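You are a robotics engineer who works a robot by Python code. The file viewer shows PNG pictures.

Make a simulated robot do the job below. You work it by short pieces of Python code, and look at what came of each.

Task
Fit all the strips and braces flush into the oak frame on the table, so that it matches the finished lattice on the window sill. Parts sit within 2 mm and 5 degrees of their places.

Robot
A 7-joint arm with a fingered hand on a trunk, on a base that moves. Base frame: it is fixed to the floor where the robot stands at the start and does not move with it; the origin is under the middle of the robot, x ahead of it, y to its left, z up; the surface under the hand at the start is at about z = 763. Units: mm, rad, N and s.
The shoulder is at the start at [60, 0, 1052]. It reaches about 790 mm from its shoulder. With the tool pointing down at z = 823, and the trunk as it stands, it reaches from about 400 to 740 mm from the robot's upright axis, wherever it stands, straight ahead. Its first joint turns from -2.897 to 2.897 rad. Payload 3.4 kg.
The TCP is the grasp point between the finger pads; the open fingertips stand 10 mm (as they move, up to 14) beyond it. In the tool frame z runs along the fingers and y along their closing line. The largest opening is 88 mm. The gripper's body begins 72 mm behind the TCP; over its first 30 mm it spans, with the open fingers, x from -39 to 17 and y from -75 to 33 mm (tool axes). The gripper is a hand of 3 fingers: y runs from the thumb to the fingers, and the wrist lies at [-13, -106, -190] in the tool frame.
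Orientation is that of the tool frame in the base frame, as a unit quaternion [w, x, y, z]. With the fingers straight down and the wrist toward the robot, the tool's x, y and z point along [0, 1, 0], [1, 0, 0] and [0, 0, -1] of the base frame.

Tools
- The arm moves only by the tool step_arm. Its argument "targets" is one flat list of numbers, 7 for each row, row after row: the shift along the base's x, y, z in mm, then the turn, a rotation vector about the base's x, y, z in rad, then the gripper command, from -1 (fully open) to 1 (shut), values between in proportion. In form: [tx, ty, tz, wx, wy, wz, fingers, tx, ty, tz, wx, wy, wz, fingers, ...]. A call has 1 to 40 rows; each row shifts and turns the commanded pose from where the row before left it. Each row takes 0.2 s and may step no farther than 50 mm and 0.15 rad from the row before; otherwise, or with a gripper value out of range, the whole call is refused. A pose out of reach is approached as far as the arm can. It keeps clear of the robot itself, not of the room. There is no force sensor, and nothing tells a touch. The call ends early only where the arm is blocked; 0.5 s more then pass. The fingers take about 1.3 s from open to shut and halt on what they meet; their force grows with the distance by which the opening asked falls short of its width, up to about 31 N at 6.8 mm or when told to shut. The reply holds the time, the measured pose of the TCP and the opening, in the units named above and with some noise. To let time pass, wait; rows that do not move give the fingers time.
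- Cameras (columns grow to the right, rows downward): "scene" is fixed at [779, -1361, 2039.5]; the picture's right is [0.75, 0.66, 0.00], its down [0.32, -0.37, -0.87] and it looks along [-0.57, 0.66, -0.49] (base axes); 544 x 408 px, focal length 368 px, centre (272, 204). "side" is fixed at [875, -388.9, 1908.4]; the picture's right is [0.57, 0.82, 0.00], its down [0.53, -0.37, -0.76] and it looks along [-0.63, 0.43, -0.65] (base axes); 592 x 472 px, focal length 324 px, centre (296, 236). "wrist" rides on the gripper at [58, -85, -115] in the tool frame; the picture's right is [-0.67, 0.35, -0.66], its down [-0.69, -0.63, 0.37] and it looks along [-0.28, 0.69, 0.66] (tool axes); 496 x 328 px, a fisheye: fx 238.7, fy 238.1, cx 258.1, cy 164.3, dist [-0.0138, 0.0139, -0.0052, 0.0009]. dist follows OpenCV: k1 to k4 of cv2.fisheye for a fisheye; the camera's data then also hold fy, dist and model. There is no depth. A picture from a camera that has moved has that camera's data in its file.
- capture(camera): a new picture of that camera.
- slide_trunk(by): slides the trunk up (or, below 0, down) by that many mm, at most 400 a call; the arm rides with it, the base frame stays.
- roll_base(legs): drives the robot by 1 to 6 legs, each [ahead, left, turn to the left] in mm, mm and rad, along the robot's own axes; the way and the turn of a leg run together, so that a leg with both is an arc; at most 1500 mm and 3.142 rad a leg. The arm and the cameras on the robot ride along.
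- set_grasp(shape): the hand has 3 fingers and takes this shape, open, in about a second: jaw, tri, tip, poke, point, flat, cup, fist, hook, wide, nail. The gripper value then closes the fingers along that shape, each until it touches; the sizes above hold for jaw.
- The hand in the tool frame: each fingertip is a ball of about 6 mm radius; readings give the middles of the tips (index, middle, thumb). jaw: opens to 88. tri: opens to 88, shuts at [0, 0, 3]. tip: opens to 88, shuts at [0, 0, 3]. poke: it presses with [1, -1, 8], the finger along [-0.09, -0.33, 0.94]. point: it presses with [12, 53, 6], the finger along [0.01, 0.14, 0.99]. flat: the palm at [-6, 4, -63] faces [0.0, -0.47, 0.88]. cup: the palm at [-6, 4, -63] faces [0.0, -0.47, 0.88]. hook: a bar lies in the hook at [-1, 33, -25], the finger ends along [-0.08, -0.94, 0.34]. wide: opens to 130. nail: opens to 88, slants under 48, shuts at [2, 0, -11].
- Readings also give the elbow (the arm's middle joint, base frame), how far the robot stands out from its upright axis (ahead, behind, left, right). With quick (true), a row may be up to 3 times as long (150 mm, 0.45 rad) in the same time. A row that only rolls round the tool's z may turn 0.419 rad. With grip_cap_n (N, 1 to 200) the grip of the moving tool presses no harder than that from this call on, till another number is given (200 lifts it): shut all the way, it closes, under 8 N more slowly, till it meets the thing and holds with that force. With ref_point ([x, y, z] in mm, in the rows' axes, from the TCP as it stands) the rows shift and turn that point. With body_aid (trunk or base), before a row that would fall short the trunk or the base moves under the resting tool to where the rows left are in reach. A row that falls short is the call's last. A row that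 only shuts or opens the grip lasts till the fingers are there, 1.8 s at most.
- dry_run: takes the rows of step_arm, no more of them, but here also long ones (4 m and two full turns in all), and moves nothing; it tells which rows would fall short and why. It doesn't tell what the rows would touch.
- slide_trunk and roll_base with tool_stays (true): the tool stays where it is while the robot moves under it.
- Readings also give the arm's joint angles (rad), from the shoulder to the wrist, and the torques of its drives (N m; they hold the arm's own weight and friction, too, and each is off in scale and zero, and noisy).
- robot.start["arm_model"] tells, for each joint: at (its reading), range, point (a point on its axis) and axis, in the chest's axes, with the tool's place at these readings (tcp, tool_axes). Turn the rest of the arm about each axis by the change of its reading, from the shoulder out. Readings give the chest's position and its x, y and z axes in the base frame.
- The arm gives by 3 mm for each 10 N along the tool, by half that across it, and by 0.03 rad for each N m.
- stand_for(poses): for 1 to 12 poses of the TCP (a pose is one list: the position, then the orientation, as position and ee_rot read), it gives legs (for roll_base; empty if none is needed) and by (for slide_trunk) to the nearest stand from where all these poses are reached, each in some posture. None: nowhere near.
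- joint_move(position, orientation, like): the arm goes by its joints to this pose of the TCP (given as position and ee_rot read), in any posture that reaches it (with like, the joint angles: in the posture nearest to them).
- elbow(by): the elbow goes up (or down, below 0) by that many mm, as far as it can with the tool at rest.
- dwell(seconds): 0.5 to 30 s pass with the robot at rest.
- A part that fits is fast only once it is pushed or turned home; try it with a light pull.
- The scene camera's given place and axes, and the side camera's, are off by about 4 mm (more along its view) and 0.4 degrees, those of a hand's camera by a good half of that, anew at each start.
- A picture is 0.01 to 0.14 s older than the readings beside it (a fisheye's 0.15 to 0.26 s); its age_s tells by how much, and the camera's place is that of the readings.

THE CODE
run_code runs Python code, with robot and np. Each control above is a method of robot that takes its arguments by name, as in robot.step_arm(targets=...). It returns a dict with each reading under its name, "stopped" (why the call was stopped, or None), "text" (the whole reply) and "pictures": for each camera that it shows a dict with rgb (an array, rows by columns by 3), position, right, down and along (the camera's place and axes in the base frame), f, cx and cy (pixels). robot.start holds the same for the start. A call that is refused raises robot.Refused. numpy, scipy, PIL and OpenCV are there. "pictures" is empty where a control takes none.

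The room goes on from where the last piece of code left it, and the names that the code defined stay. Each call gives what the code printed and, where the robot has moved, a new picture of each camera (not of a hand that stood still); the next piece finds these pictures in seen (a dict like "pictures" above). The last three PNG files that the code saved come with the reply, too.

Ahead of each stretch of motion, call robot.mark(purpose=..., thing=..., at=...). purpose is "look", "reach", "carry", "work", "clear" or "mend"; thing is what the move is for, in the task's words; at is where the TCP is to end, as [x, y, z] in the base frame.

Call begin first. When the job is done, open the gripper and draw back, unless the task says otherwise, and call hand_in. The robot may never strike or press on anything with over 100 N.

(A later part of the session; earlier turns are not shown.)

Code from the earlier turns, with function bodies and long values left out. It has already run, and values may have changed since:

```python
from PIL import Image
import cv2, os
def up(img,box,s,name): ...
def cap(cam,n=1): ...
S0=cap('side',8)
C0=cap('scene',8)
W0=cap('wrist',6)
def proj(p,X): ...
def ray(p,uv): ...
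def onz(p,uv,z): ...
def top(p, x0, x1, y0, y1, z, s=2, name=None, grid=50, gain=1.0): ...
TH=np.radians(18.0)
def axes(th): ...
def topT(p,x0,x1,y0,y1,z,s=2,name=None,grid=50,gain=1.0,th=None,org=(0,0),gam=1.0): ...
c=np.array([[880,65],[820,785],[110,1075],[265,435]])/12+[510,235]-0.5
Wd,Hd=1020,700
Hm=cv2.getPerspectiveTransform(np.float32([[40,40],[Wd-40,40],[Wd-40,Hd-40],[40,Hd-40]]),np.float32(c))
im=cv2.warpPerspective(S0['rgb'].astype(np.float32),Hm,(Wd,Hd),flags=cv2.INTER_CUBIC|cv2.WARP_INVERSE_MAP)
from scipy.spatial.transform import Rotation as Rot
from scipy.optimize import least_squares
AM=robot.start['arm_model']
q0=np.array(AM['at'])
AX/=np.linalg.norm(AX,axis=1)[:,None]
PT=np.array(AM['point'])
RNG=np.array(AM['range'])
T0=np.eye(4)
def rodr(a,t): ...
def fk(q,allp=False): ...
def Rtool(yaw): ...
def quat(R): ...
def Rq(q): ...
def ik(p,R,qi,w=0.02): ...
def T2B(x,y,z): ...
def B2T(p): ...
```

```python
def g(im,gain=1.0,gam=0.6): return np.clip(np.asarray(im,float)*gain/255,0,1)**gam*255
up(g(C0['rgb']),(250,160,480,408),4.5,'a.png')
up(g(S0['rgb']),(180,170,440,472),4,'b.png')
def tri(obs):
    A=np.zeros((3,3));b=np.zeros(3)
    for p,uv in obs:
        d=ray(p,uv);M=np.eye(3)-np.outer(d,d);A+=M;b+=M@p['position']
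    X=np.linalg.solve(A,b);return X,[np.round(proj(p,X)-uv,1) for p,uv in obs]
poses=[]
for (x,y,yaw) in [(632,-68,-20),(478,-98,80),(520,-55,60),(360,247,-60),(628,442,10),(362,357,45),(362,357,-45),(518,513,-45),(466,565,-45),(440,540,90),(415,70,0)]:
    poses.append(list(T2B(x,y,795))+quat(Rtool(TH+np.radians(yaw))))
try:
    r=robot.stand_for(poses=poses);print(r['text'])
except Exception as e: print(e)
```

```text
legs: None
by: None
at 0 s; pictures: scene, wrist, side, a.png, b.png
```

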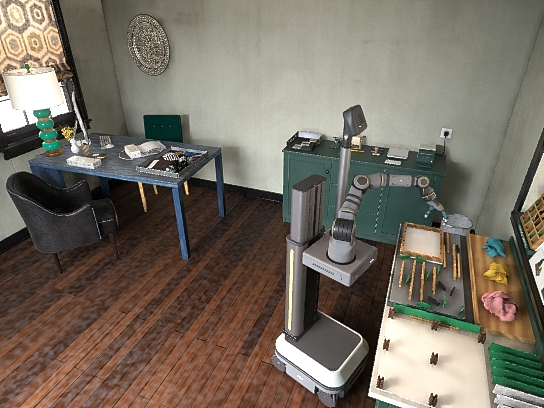

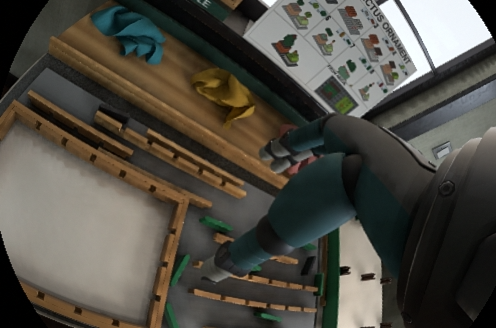

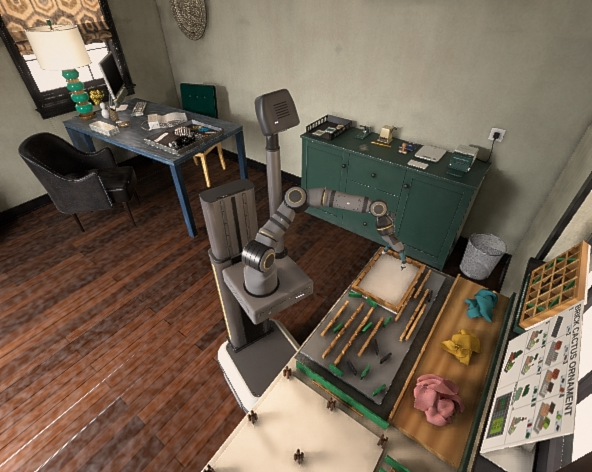

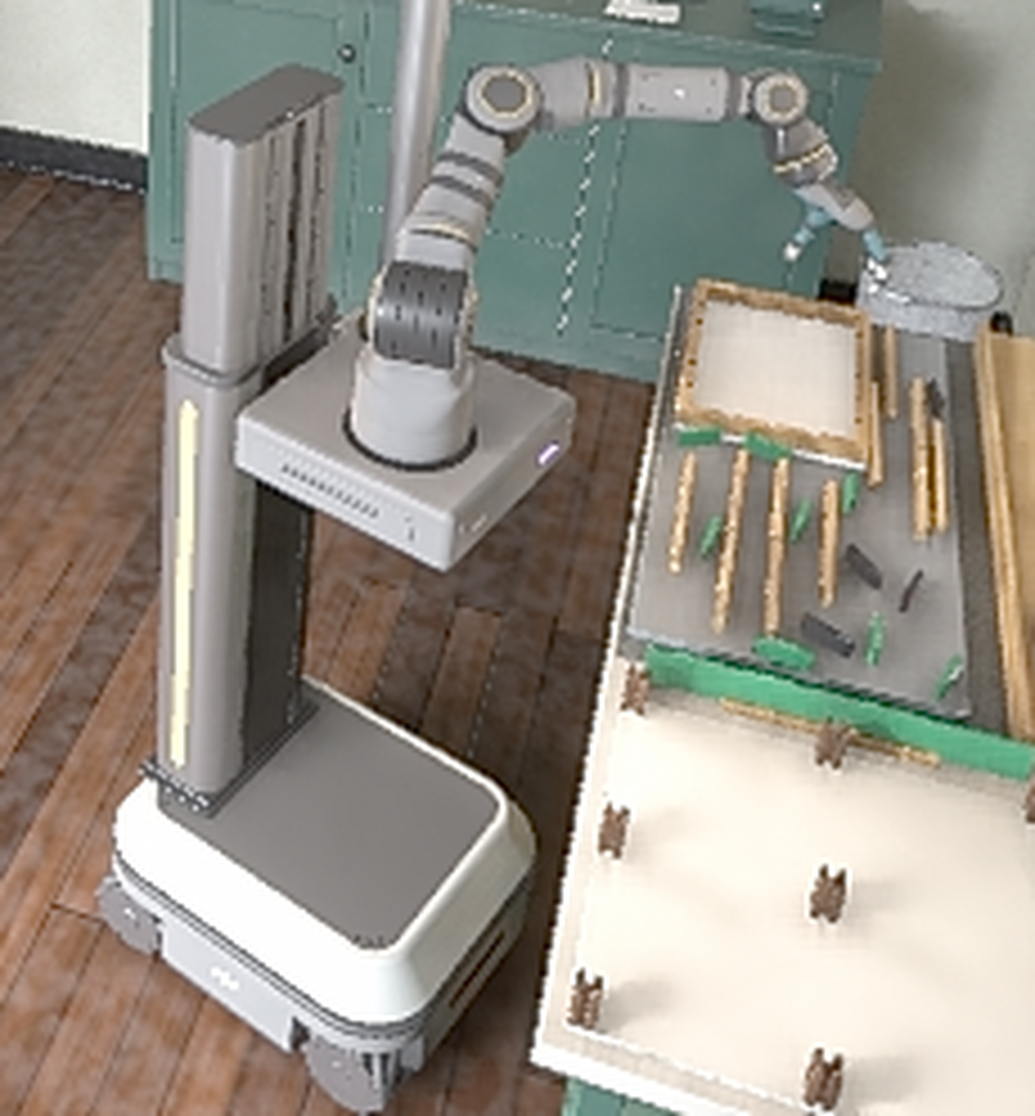

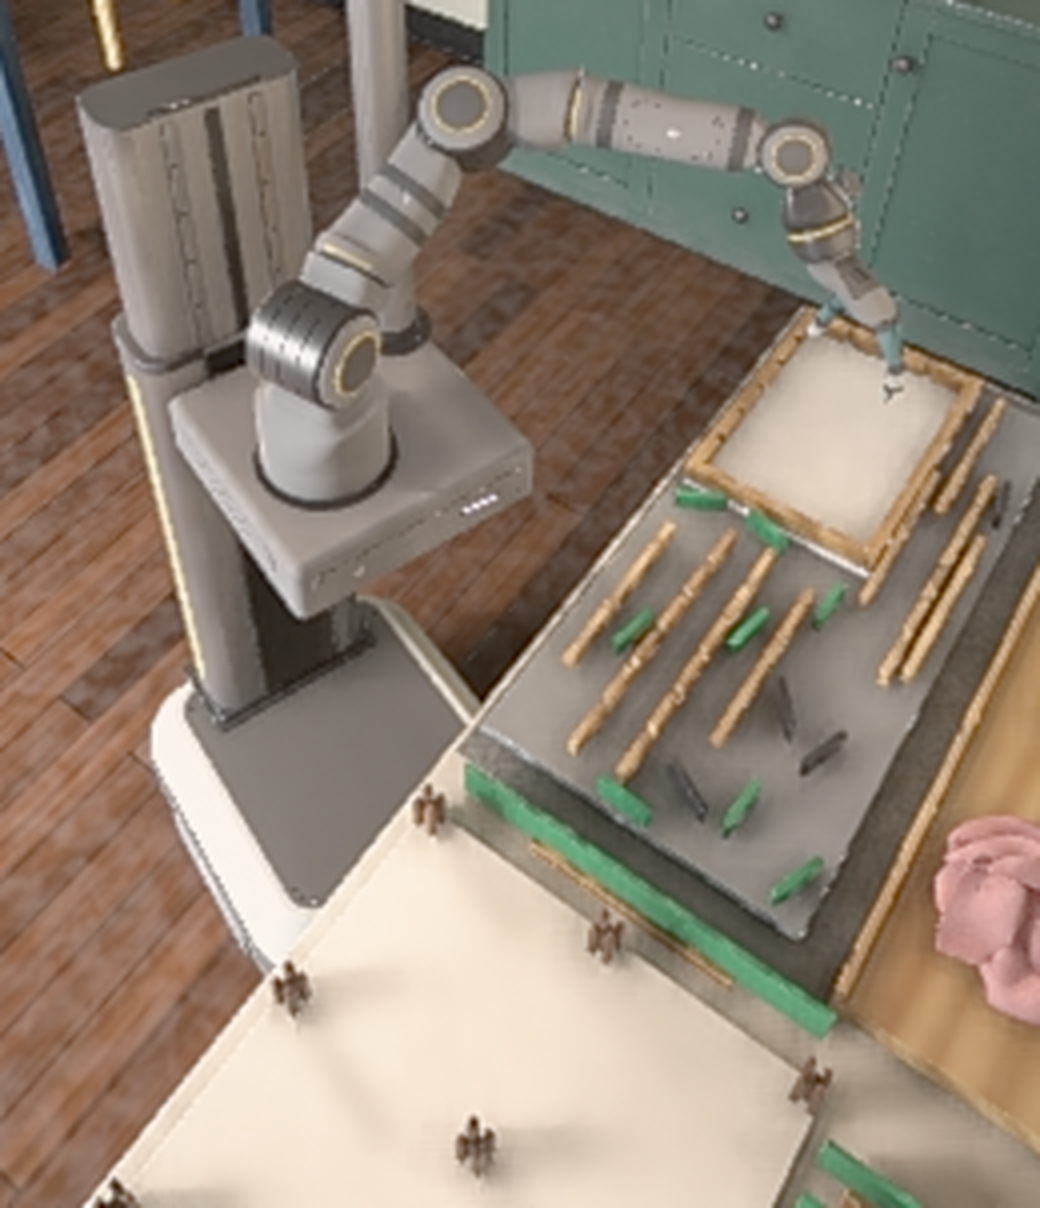

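```python
for q4 in (2.0,2.3,2.5,2.56):
    q=np.zeros(7);q[3]=q4;T,p=fk(q,True);print(q4,np.linalg.norm(p[5]-p[1]))
print(max(np.linalg.norm(fk(np.array([0,0,0,a,0,0,0]),True)[1][5]-PT[1]) for a in np.linspace(0,1,50)))
def test(stand,seq):
    xr,yr=stand
    p=np.array(robot.start['position']);yaw=0;rows=[]
    for (x,y,z,a) in seq:
        n=np.array([x-xr,y-yr,z]);rows+=list(n-p)+[0,0,np.radians(a-yaw),-1];p=n;yaw=a
    r=robot.dry_run(targets=[float(v) for v in rows]);return r['text']
st=(-10,210)
seqs=[[(415,70,870,0),(415,70,795,0),(415,70,870,0),(388,435,870,0),(388,435,795,0),(612,315,870,0),(612,315,795,0),(355,92,870,0),(355,92,795,0),(355,92,870,0),(440,330,870,90),(440,330,795,90),(440,540,795,90),(578,492,795,0)],
[(632,-68,870,-20),(632,-68,795,-20),(632,-68,870,-20),(466,565,870,-45),(466,565,795,-45),(466,565,870,-45),(520,-55,870,62),(520,-55,795,62),(520,-55,870,62),(362,357,870,45),(362,357,795,45)],
[(478,-98,870,-90),(478,-98,795,-90),(478,-98,870,-90),(362,513,870,-45),(362,513,795,-45),(360,247,870,-58),(360,247,795,-58),(362,357,795,-45),(362,513,795,45),(440,252,795,73),(628,442,795,10)]]
for s in seqs: print(test(st,s));print('--')
```

```text
2.0 368.596716918937
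2.3 299.3115976816024
2.5 249.6552861496695
2.56 234.34047245412202
575.1647271681064
every row is in reach
fingertips at the last pose, as now bent (base frame): [[637.0, 286.0, 793.0], [638.0, 272.0, 792.0], [538.0, 281.0, 794.0]]
--
would fall short: row 1, 2, 3, 4, 7, 8, 9, 10 (row 1: joint 1, 2 at its end (1 is at the shoulder); short by 57.0 mm and 0.017 rad; another posture of the arm reaches the last pose; with body_aid the robot looks for a place from which the rows are in reach)
fingertips at the last pose, as now bent (base frame): [[403.0, 184.0, 793.0], [414.0, 175.0, 792.0], [336.0, 110.0, 794.0]]
--
every row is in reach
fingertips at the last pose, as now bent (base frame): [[685.0, 244.0, 793.0], [689.0, 231.0, 792.0], [589.0, 222.0, 794.0]]
--
at 0 s; pictures: scene, wrist, side
```

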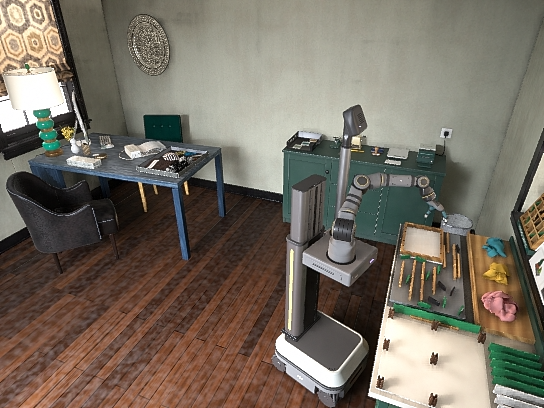

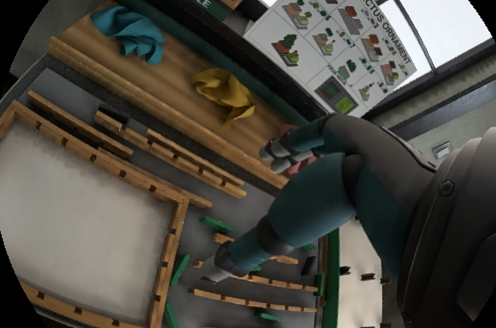

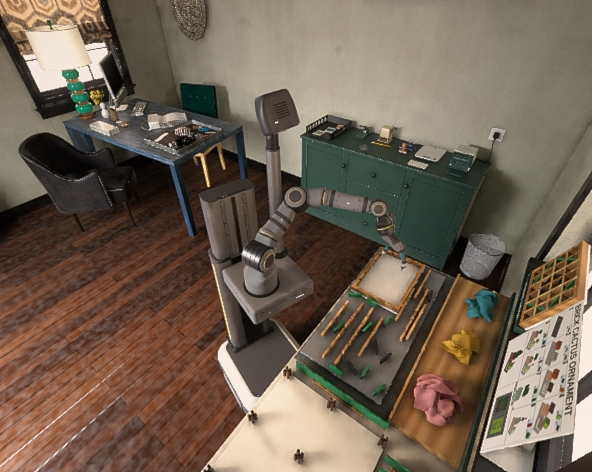

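```python
rs=[robot.capture(camera='wrist') for i in range(10)]
print(rs[0]['text'])
print(rs[0].keys())
for r in rs:
    p=r['pictures']['wrist']
    print(r.get('position'),r.get('ee_rot'),p['position'],p['right'],p['along'],p['age_s'],r.get('time_s'))
```

```text
taken
dict_keys(['stopped', 'text', 'taken', 'pictures'])
None None [ 263.5  495.7 1133.6] [ 0.3489 -0.6694  0.6558] [ 0.6963 -0.2831 -0.6596] 0.232 None
None None [ 263.5  495.7 1133.6] [ 0.3489 -0.6694  0.6558] [ 0.6963 -0.2831 -0.6596] 0.232 None
None None [ 263.5  495.7 1133.6] [ 0.3489 -0.6694  0.6558] [ 0.6963 -0.2831 -0.6596] 0.232 None
None None [ 263.5  495.7 1133.6] [ 0.3489 -0.6694  0.6558] [ 0.6963 -0.2831 -0.6596] 0.232 None
None None [ 263.5  495.7 1133.6] [ 0.3489 -0.6694  0.6558] [ 0.6963 -0.2831 -0.6596] 0.232 None
None None [ 263.5  495.7 1133.6] [ 0.3489 -0.6694  0.6558] [ 0.6963 -0.2831 -0.6596] 0.232 None
None None [ 263.5  495.7 1133.6] [ 0.3489 -0.6694  0.6558] [ 0.6963 -0.2831 -0.6596] 0.232 None
None None [ 263.5  495.7 1133.6] [ 0.3489 -0.6694  0.6558] [ 0.6963 -0.2831 -0.6596] 0.232 None
None None [ 263.5  495.7 1133.6] [ 0.3489 -0.6694  0.6558] [ 0.6963 -0.2831 -0.6596] 0.232 None
None None [ 263.5  495.7 1133.6] [ 0.3489 -0.6694  0.6558] [ 0.6963 -0.2831 -0.6596] 0.232 None
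at 0 s; pictures: none, as the robot has not moved
```

```python
import pickle
LOG=[];VIEWS={'W0':W0}
def short(r):
    p=np.array(r['position']);R=Rq(r['ee_rot'])
    rv=Rot.from_matrix(R@Rtool(TH).T).as_rotvec()
    print('t',r['time_s'],'T',np.round(B2T(p),1),'rot deg',np.round(np.degrees(rv),2),'w',r['width'],'stopped',r['stopped'])
    print('  q',r['joint angles'],'tau',r['joint torques'],'chest',r['chest position'])
def log(r):
    global last
    last=r;LOG.append({k:v for k,v in r.items() if k!='pictures'});short(r);return r
def snap(name,n=6):
    v=cap('wrist',n);v.pop('all');v['read']=LOG[-1] if LOG else None;VIEWS[name]=v
    with open('views.pkl','wb') as f: pickle.dump((VIEWS,LOG),f)
    return v
W0['read']={k:v for k,v in robot.start.items() if k!='pictures'}
robot.mark(purpose='reach',thing='long strip (stand from which the parts and the frame are reached)',at=[276,633,1021])
r=log(robot.roll_base(legs=[[-74,197,0]]))
print(r['text'])
W1=snap('W1')
up(g(W1['rgb'],1.3,0.8),(0,0,496,328),3,'a.png')
topT(W1,290,700,-160,720,800,1.8,'b.png',gain=1.4,gam=0.8)
```

```text
t 1.7 T [ 462.7  516.  1021.3] rot deg [  0.12  -0.23 -18.32] w 87.4 stopped None
  q [1.194, -0.948, 1.749, 1.37, 0.496, 1.045, 0.768] tau [0.72, 8.9, -4.35, -3.08, -0.12, -0.18, 0.1] chest [-73.3, 201.5, 1051.0]
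time_s: 1.7
position: [280.6, 633.7, 1021.3]
ee_rot: [0.001, 0.709, 0.705, 0.002]
width: 87.4
shape: jaw
fingertips: [[5.1, 49.2, 3.0], [-8.4, 49.7, 3.1], [0.2, -50.0, 0.4]]
joint angles: [1.194, -0.948, 1.749, 1.37, 0.496, 1.045, 0.768]
joint torques: [0.72, 8.9, -4.35, -3.08, -0.12, -0.18, 0.1]
elbow: [-56.8, 412.1, 1200.2]
trunk travel left (down, up): [-525.0, 65.0]
robot x, y, heading: [-74.5, 201.0, -0.009]
stands out: [414.0, 264.0, 512.0, 268.0]
chest position: [-73.3, 201.5, 1051.0]
chest axes: [[1.0, -0.0063, 0.0003], [0.0063, 1.0, -0.0008], [-0.0003, 0.0008, 1.0]]
at 2 s; pictures: scene, wrist, side, a.png, b.png
```

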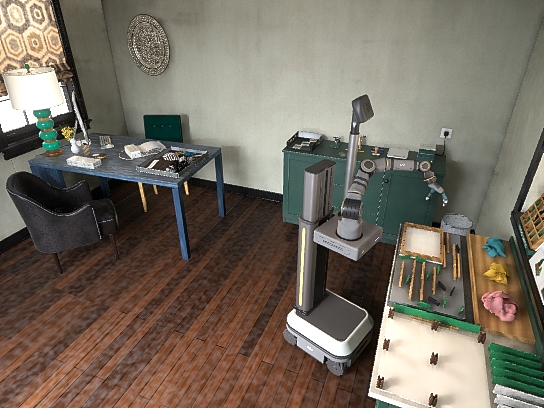

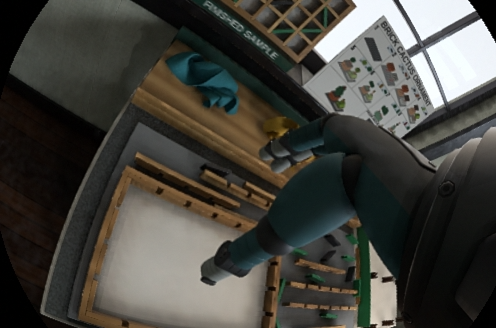

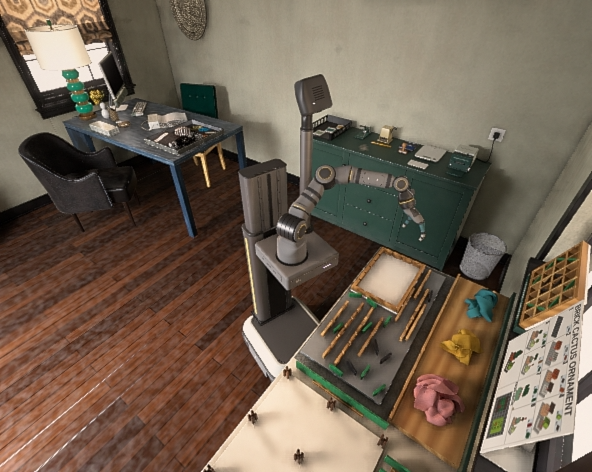

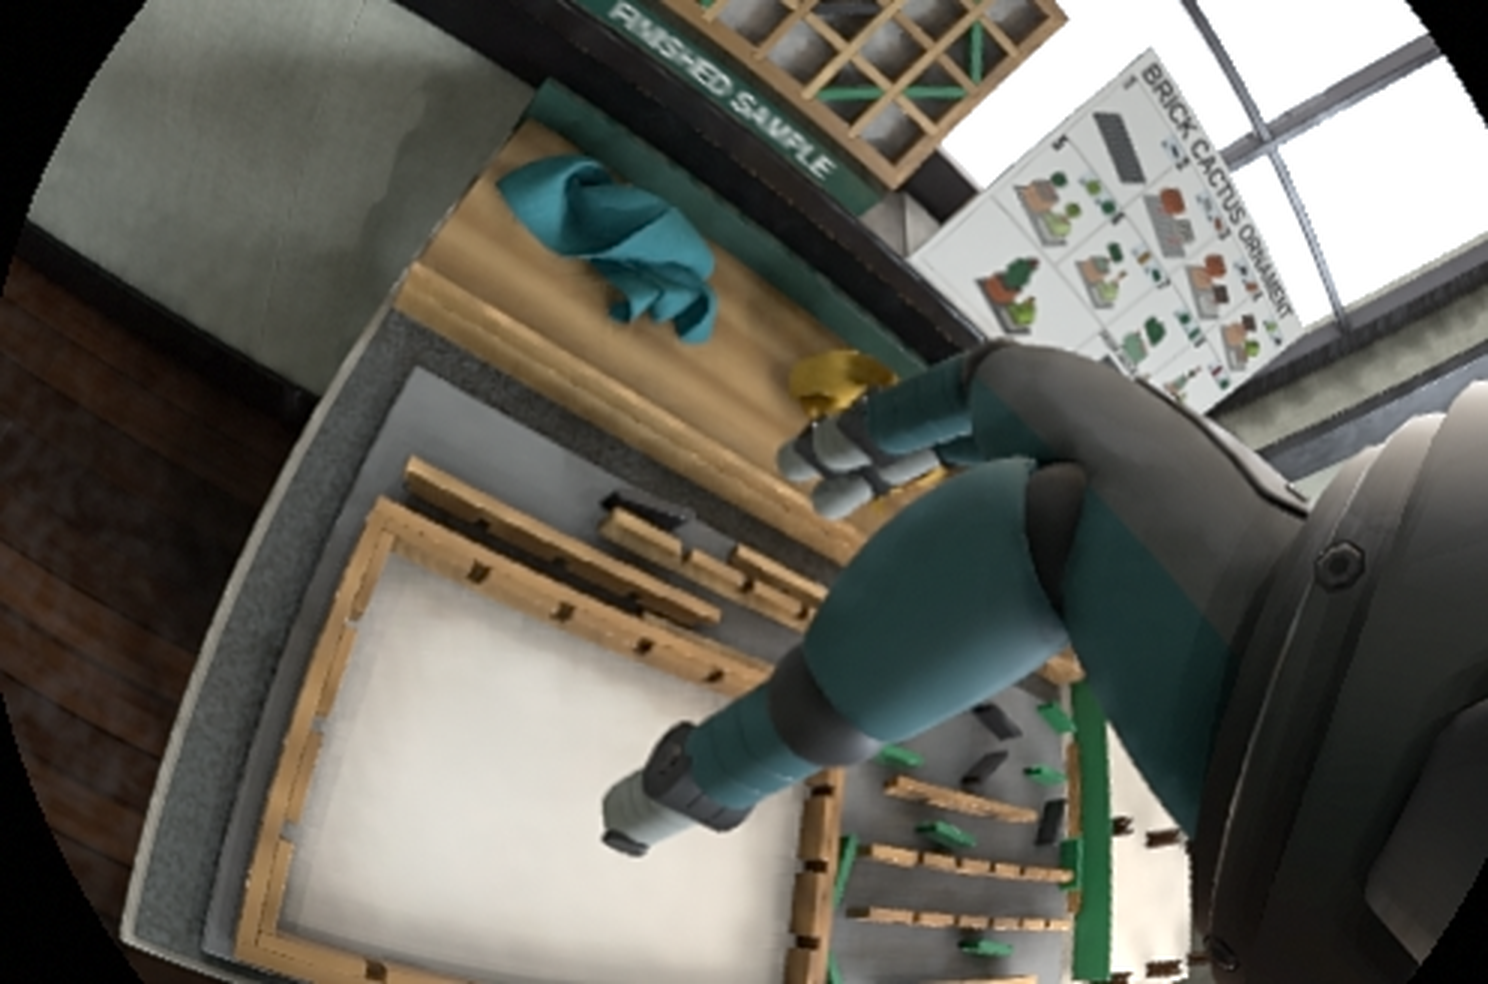

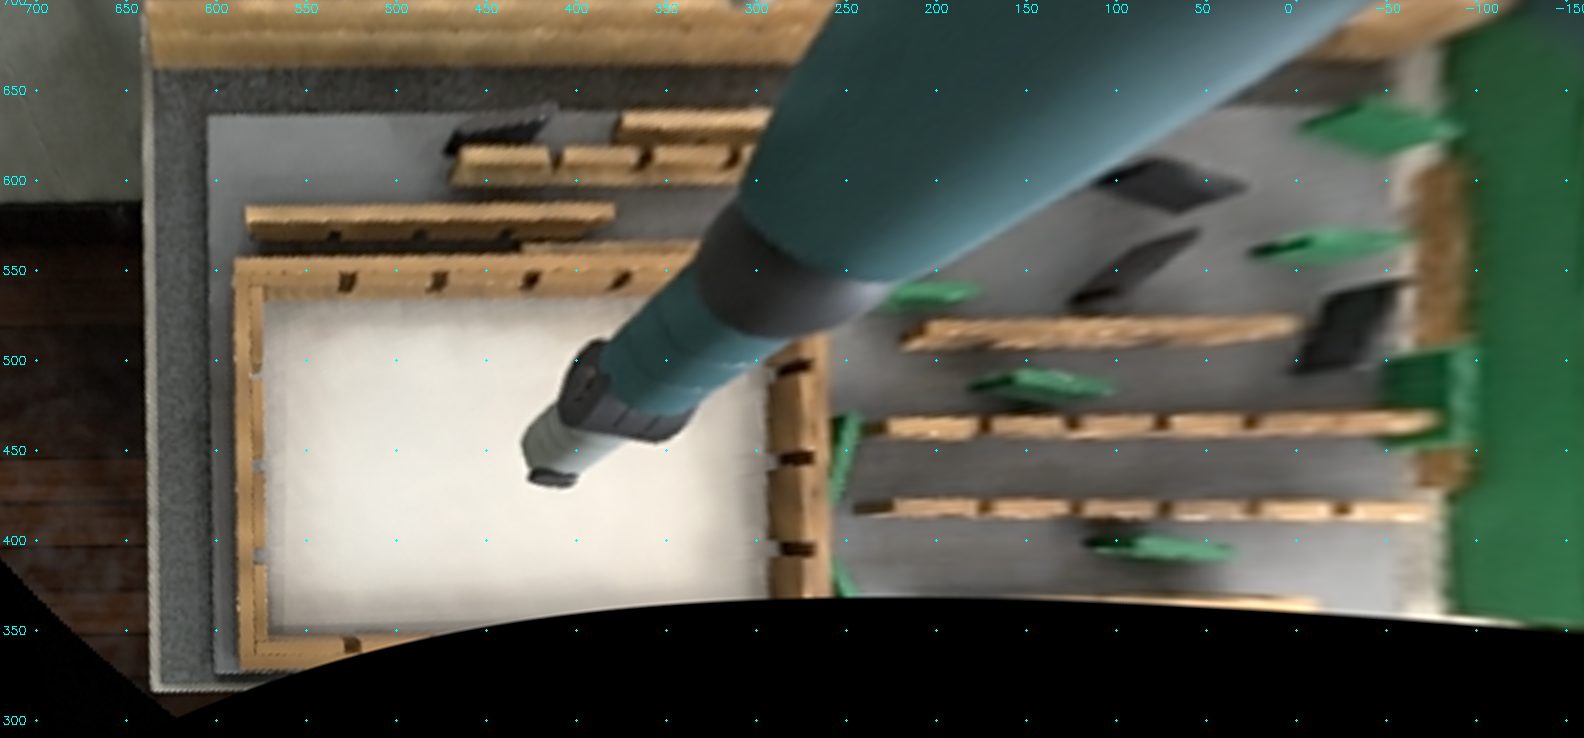

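```python
def chestT(r):
    T=np.eye(4);T[:3,:3]=Rot.from_matrix(np.array(r['chest axes']).T).as_matrix();T[:3,3]=r['chest position'];return T
Tc=chestT(last)
print(Tc@fk(np.array(last['joint angles'])))
def ikB(p,R,qi,Tc,dz=0,w=0.02):
    return ik(Tc[:3,:3].T@(p-Tc[:3,3]-[0,0,dz]),Tc[:3,:3].T@R,qi,w)
np.set_printoptions(suppress=True,linewidth=160,precision=3)
qa=np.array(last['joint angles'])
for qi in ([0,0.2,0,1.8,0,0.5,0],[0,0.2,0,1.8,0,0.5,1.57],[0,0.2,0,1.8,0,0.5,-1.57],[-0.5,0.2,-0.5,1.8,0,0.5,0.5]):
    q,e=ikB(T2B(462,85,1000),Rtool(TH),np.array(qi,float),Tc);print(q,e)
qh,e=ikB(T2B(462,85,1000),Rtool(TH),np.array([0,0.2,0,1.8,0,0.5,0.]),Tc)
for s in np.linspace(0,1,9):
    T,p=fk(qa+(qh-qa)*s,True);T=Tc@T;print(s,B2T(T[:3,3]),T[:3,2],p[3])
for dz in (0,-120,-170):
    print(dz)
    for (x,y,z,a) in [(462,85,795,0),(355,92,795,0),(390,430,795,0),(490,430,795,0),(612,397,795,0),(440,330,795,90),(440,530,795,90),(440,530,795,-90),(632,-68,795,-20),(632,-68,850,-20),(466,555,850,-45),(466,555,850,45),(366,355,795,45),(366,355,795,-45),(520,-55,850,62),(478,-98,850,-90)]:
        q,e=ikB(T2B(x,y,z),Rtool(TH+np.radians(a)),qh,Tc,dz);print((x,y,z,a),np.round(q,2),round(e,1))
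```

```text
[[ 7.93952005e-03  9.99968447e-01  2.61376687e-04  2.80926164e+02]
 [ 9.99965946e-01 -7.94008823e-03  2.24973360e-03  6.31411170e+02]
 [ 2.25173796e-03  2.43505981e-04 -9.99997435e-01  1.02154568e+03]
 [ 0.00000000e+00  0.00000000e+00  0.00000000e+00  1.00000000e+00]]
[ 0.057  0.026  0.     2.051  0.478  0.501 -0.733] 0.0005722338097662792
[ 0.089  0.026  0.033  2.051  0.476  0.501 -0.731] 0.0013262821103648425
[ 0.024  0.026 -0.033  2.051  0.479  0.501 -0.734] 0.0002225218560854821
[-0.42   0.03  -0.483  2.051  0.506  0.507 -0.754] 0.0008480684210851484
0.0 [ 462.293  513.697 1021.546] [ 0.     0.002 -1.   ] [ 13.095 210.601 147.586]
0.125 [ 466.141  485.226 1111.041] [ 0.116  0.073 -0.991] [ -3.894 180.626 178.066]
0.25 [ 467.233  436.963 1180.44 ] [ 0.198  0.14  -0.97 ] [-12.388 146.306 204.635]
0.375 [ 470.36   373.727 1221.609] [ 0.245  0.189 -0.951] [-11.596 110.367 226.576]
0.5 [ 477.176  303.417 1230.051] [ 0.259  0.213 -0.942] [ -1.609  75.676 243.416]
0.625 [ 485.475  234.558 1205.719] [ 0.24   0.209 -0.948] [ 16.629  44.931 254.956]
0.75 [ 489.91   173.811 1153.146] [ 0.188  0.173 -0.967] [ 41.459  20.393 261.267]
0.875 [ 483.892  124.26  1080.836] [ 0.105  0.104 -0.989] [ 70.713   3.698 262.658]
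1.0 [ 462.   85. 1000.] [-0. -0. -1.] [101.975  -4.233 259.634]
0
(462, 85, 795, 0) [ 0.6   0.66  0.57  2.14  0.13 -0.16 -0.68] 0.0
(355, 92, 795, 0) [ 0.35  0.4   0.14  2.52  2.43  0.42 -2.95] 5.6
(390, 430, 795, 0) [-0.77  0.58  0.33  2.17  1.34 -0.58 -0.79] 0.0
(490, 430, 795, 0) [-1.48  0.88 -0.68  1.81  0.59  0.1   0.24] 0.0
(612, 397, 795, 0) [-1.07  1.09 -0.55  1.29  0.47  0.29  0.19] 0.0
(440, 330, 795, 90) [ 0.11  0.85  0.61  1.81  0.35  0.61 -1.86] 0.0
(440, 530, 795, 90) [-0.45  0.99  0.54  1.48  0.31  0.5  -1.44] 0.0
(440, 530, 795, -90) [-1.19  1.55 -0.03  0.24  2.75 -1.83 -0.72] 8.3
(632, -68, 795, -20) [ 0.05  1.18 -0.17  0.97  0.49  0.39 -0.44] 0.0
(632, -68, 850, -20) [ 0.04  1.05 -0.2   1.    0.45  0.48 -0.39] 0.0
(466, 555, 850, -45) [-1.62  1.26 -0.89  0.93  0.21  1.21  1.6 ] 0.0
(466, 555, 850, 45) [-1.    0.71 -0.01  1.61  0.39  0.19 -0.47] 0.0
(366, 355, 795, 45) [ 0.17  0.61  0.78  2.42  0.04 -0.26 -0.75] 0.0
(366, 355, 795, -45) [-2.12  1.07 -1.11  2.16  0.56  0.52  1.23] 0.0
(520, -55, 850, 62) [ 0.44  1.18  0.2   0.78  0.46  1.35 -1.89] 0.0
(478, -98, 850, -90) [-0.6   1.06 -1.02  1.56  0.39  0.63  0.99] 0.0
-120
(462, 85, 795, 0) [ 0.22  0.2   0.17  2.15  0.83  0.26 -1.13] 0.0
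(355, 92, 795, 0) [ 0.76 -0.13  0.55  2.52  1.16  0.41 -1.54] 8.0
(390, 430, 795, 0) [-0.9   0.19  0.19  2.18 -1.07  0.53  1.64] 0.0
(490, 430, 795, 0) [-1.51  0.54 -0.72  1.82 -0.07  0.36  0.69] 0.0
(612, 397, 795, 0) [-1.04  0.81 -0.51  1.3   0.18  0.5   0.34] 0.0
(440, 330, 795, 90) [ 0.02  0.48  0.5   1.81  0.54  0.9  -1.82] 0.0
(440, 530, 795, 90) [-0.48  0.69  0.5   1.49  0.38  0.72 -1.31] 0.0
(440, 530, 795, -90) [-1.21  1.28 -0.13  0.36  2.81 -1.96 -0.8 ] 8.3
(632, -68, 795, -20) [ 0.03  0.95 -0.22  0.98  0.39  0.61 -0.32] 0.0
(632, -68, 850, -20) [ 0.03  0.89 -0.23  0.89  0.35  0.74 -0.27] 0.0
(466, 555, 850, -45) [-1.47  0.99 -0.58  0.81 -0.17  1.44  1.61] 0.0
(466, 555, 850, 45) [-0.95  0.49  0.05  1.53  0.1   0.48 -0.19] 0.0
(366, 355, 795, 45) [-0.3  -0.02  0.32  2.43  1.12  0.32 -1.49] 0.0
(366, 355, 795, -45) [-0.88  0.19  0.22  2.17 -0.86  0.99  2.14] 0.0
(520, -55, 850, 62) [ 0.42  1.05  0.18  0.62  0.48  1.59 -1.74] 0.0
(478, -98, 850, -90) [-0.63  0.8  -1.09  1.49  0.18  0.85  0.99] 0.0
-170
(462, 85, 795, 0) [ 0.08  0.09  0.02  2.1   0.59  0.4  -0.86] 0.0
(355, 92, 795, 0) [ 0.01 -0.29 -0.17  2.49  0.62  0.44 -1.02] 0.0
(390, 430, 795, 0) [-0.69  0.07  0.41  2.13 -0.86  0.63  1.39] 0.0
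(490, 430, 795, 0) [-1.08  0.34 -0.2   1.78 -0.56  0.55  1.  ] 0.0
(612, 397, 795, 0) [-0.99  0.72 -0.43  1.24  0.05  0.62  0.39] 0.0
(440, 330, 795, 90) [-0.03  0.37  0.43  1.77  0.58  1.04 -1.76] 0.0
(440, 530, 795, 90) [-0.5   0.61  0.48  1.44  0.38  0.83 -1.25] 0.0
(440, 530, 795, -90) [-1.23  1.13 -0.15  0.49  2.81 -1.96 -0.82] 17.1
(632, -68, 795, -20) [ 0.03  0.9  -0.23  0.91  0.35  0.73 -0.28] 0.0
(632, -68, 850, -20) [ 0.05  0.88 -0.23  0.75  0.31  0.89 -0.22] 0.0
(466, 555, 850, -45) [-1.17  0.94  0.16  0.63 -0.77  1.67  1.7 ] 0.0
(466, 555, 850, 45) [-0.72  0.46  0.36  1.45 -0.16  0.62 -0.01] 0.0
(366, 355, 795, 45) [-0.36 -0.16  0.25  2.37  0.8   0.46 -1.13] 0.0
(366, 355, 795, -45) [ 0.71 -0.78  1.51  2.12  0.19  0.89  1.21] 0.0
(520, -55, 850, 62) [ 0.4   1.17  0.34  0.24  0.34  1.8  -1.59] 1.3
(478, -98, 850, -90) [-0.57  0.67 -1.    1.4   0.01  0.97  1.03] 0.0
at 2 s; pictures: none, as the robot has not moved
```

```python
for a,b in [((255.75,314.5),(351.1,274.4)),((312.5,281.25),(377.3,248.4)),((255.5,324.5),(348.7,286.5))]:
    X,e=tri([(S0,np.array(a)-.5),(C0,np.array(b)-.5)]);print(X,B2T(X+[-74,201,0]),e)
# heights from the two wrist views: pocket centres on the far wall, mat corner, strip corners
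for nm,a,b in [('frame corner',(46,300),(383,497)),('S4 left top',(88,275),(412,461)),('S4 right top',(397,455),(717,612)),('mat corner',(143,203),(417,367)),('L3 left',(293,333),(617,511))]:
    X,e=tri([(W0,np.array(a)/3-.5),(W1,np.array(b)/3-.5)]);print(nm,B2T(X),e)
```

```text
[171.767 -91.956 885.116] [126.679  73.496 885.116] [array([-0.2, -0.9]), array([0.4, 0.7])]
[163.592 184.812 883.605] [204.43  339.244 883.605] [array([0.1, 0. ]), array([-0., -0.])]
[167.679 -96.339 813.654] [121.436  70.59  813.654] [array([ 0. , -0.1]), array([0. , 0.1])]
frame corner [548.668 588.452 814.821] [array([ 0.3, -0.5]), array([-0.3,  0.5])]
S4 left top [576.369 582.687 808.136] [array([ 0.5, -0.7]), array([-0.4,  0.8])]
S4 right top [582.243 383.801 803.302] [array([ 0.2, -0.2]), array([-0.2,  0.2])]
mat corner [646.403 604.181 783.174] [array([ 0.1, -0.1]), array([-0.1,  0.1])]
L3 left [611.031 465.507 806.986] [array([ 0.2, -0.2]), array([-0.2,  0.2])]
at 2 s; pictures: none, as the robot has not moved
```

```python
tgt=T2B(462,80,1015)
qh,e=ikB(tgt,Rtool(TH),np.array([0.1,0.1,0,1.9,0.4,0.5,-0.7]),Tc);print(qh,e)
robot.mark(purpose='reach',thing='long strip',at=[float(v) for v in T2B(462,80,805)])
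r=log(robot.joint_move(position=[float(v) for v in tgt],orientation=[float(v) for v in quat(Rtool(TH))],like=[float(v) for v in qh]))
W2=snap('W2')
up(g(W2['rgb'],1.3,0.8),(0,0,496,328),3,'a.png')
topT(W2,290,700,-160,720,807,1.8,'b.png',gain=1.4,gam=0.8)
```

```text
[ 0.086  0.012  0.016  2.016  0.452  0.551 -0.71 ] 4.472875189406429e-05
t 4.7 T [ 461.8   79.2 1014.9] rot deg [ 0.16  0.03 -0.02] w 87.4 stopped None
  q [0.33, 0.012, 0.255, 2.019, 0.459, 0.552, -0.723] tau [0.45, -5.28, 0.86, -5.21, 0.15, -0.29, 0.07] chest [-73.3, 201.0, 1050.6]
at 5 s; pictures: scene, wrist, side, a.png, b.png
```

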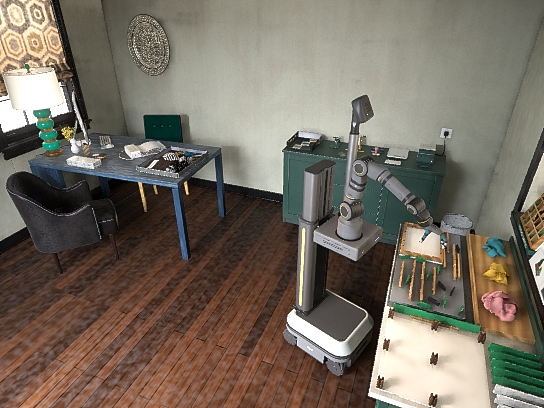

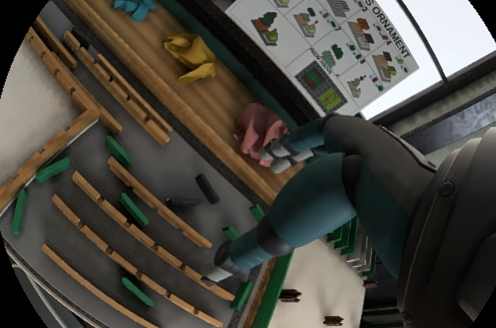

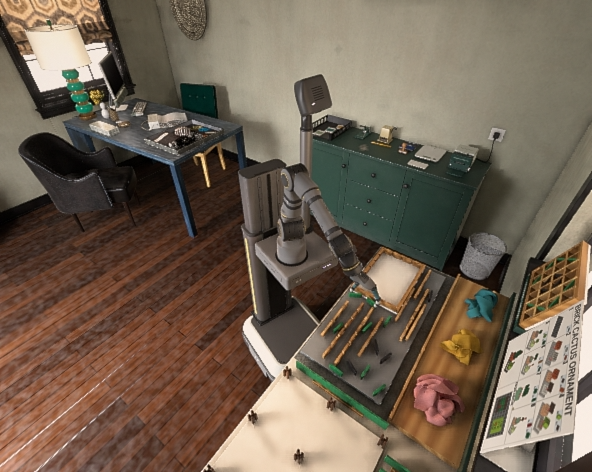

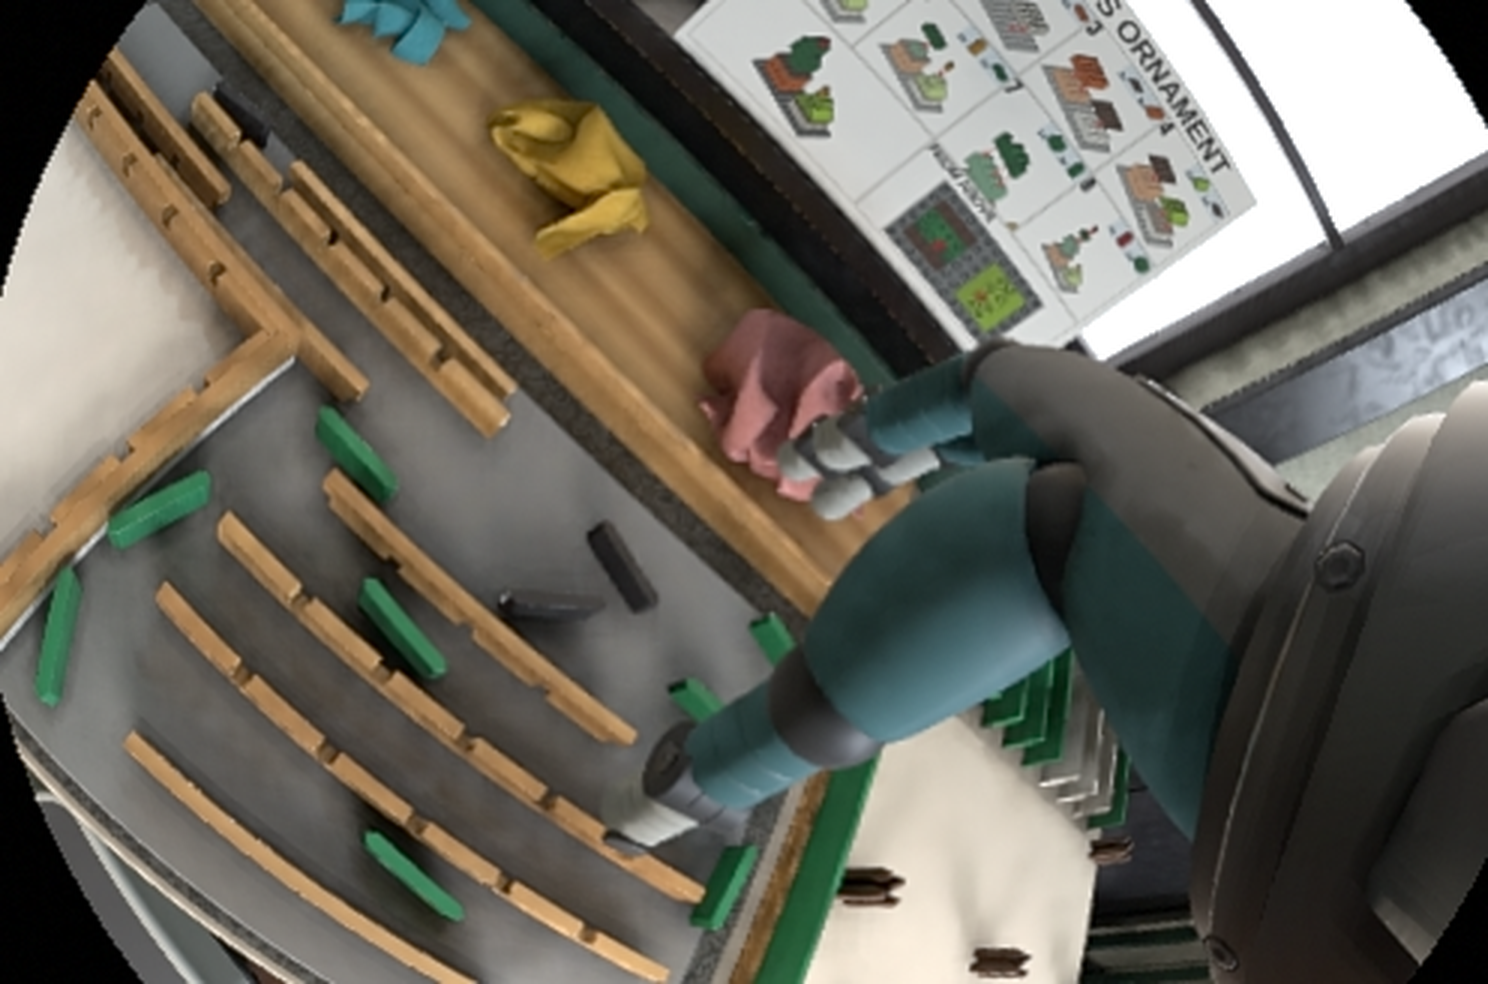

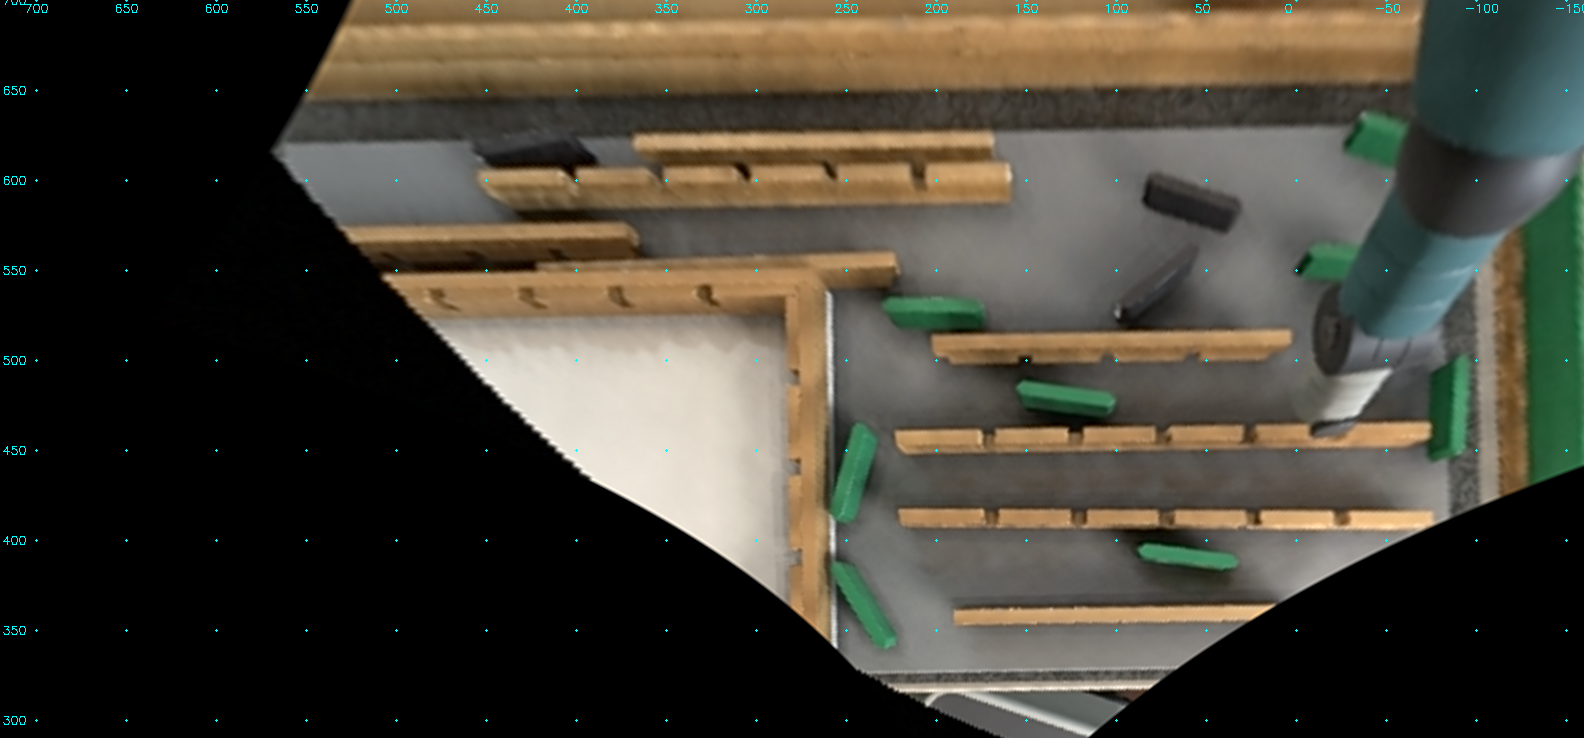

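```python
r=log(robot.slide_trunk(by=-130))
W3=snap('W3')
up(g(W3['rgb'],1.3,0.8),(0,0,496,328),3,'a.png')
topT(W3,320,660,-120,400,804,3,'b.png',gain=1.4,gam=0.8)
for k,v in VIEWS.items():
    R=Rq(v['read']['ee_rot']);print(k,R.T@(v['position']-v['read']['position']),R.T@v['right'],R.T@v['along'])
```

```text
t 6.7 T [461.3  80.5 886.6] rot deg [ 0.    0.   -0.02] w 87.4 stopped None
  q [0.274, 0.012, 0.199, 2.021, 0.461, 0.548, -0.724] tau [0.32, -5.08, 0.44, -4.58, 0.27, -0.28, 0.07] chest [-71.8, 202.1, 922.6]
W0 [  58.74   -86.54  -112.906] [-0.67   0.35  -0.654] [-0.282  0.695  0.661]
W1 [  59.383  -84.356 -113.474] [-0.669  0.349 -0.656] [-0.287  0.693  0.661]
W2 [  59.788  -85.048 -113.271] [-0.668  0.349 -0.657] [-0.287  0.694  0.66 ]
W3 [  58.273  -84.646 -113.   ] [-0.67   0.348 -0.655] [-0.284  0.695  0.66 ]
at 7 s; pictures: scene, wrist, side, a.png, b.png
```

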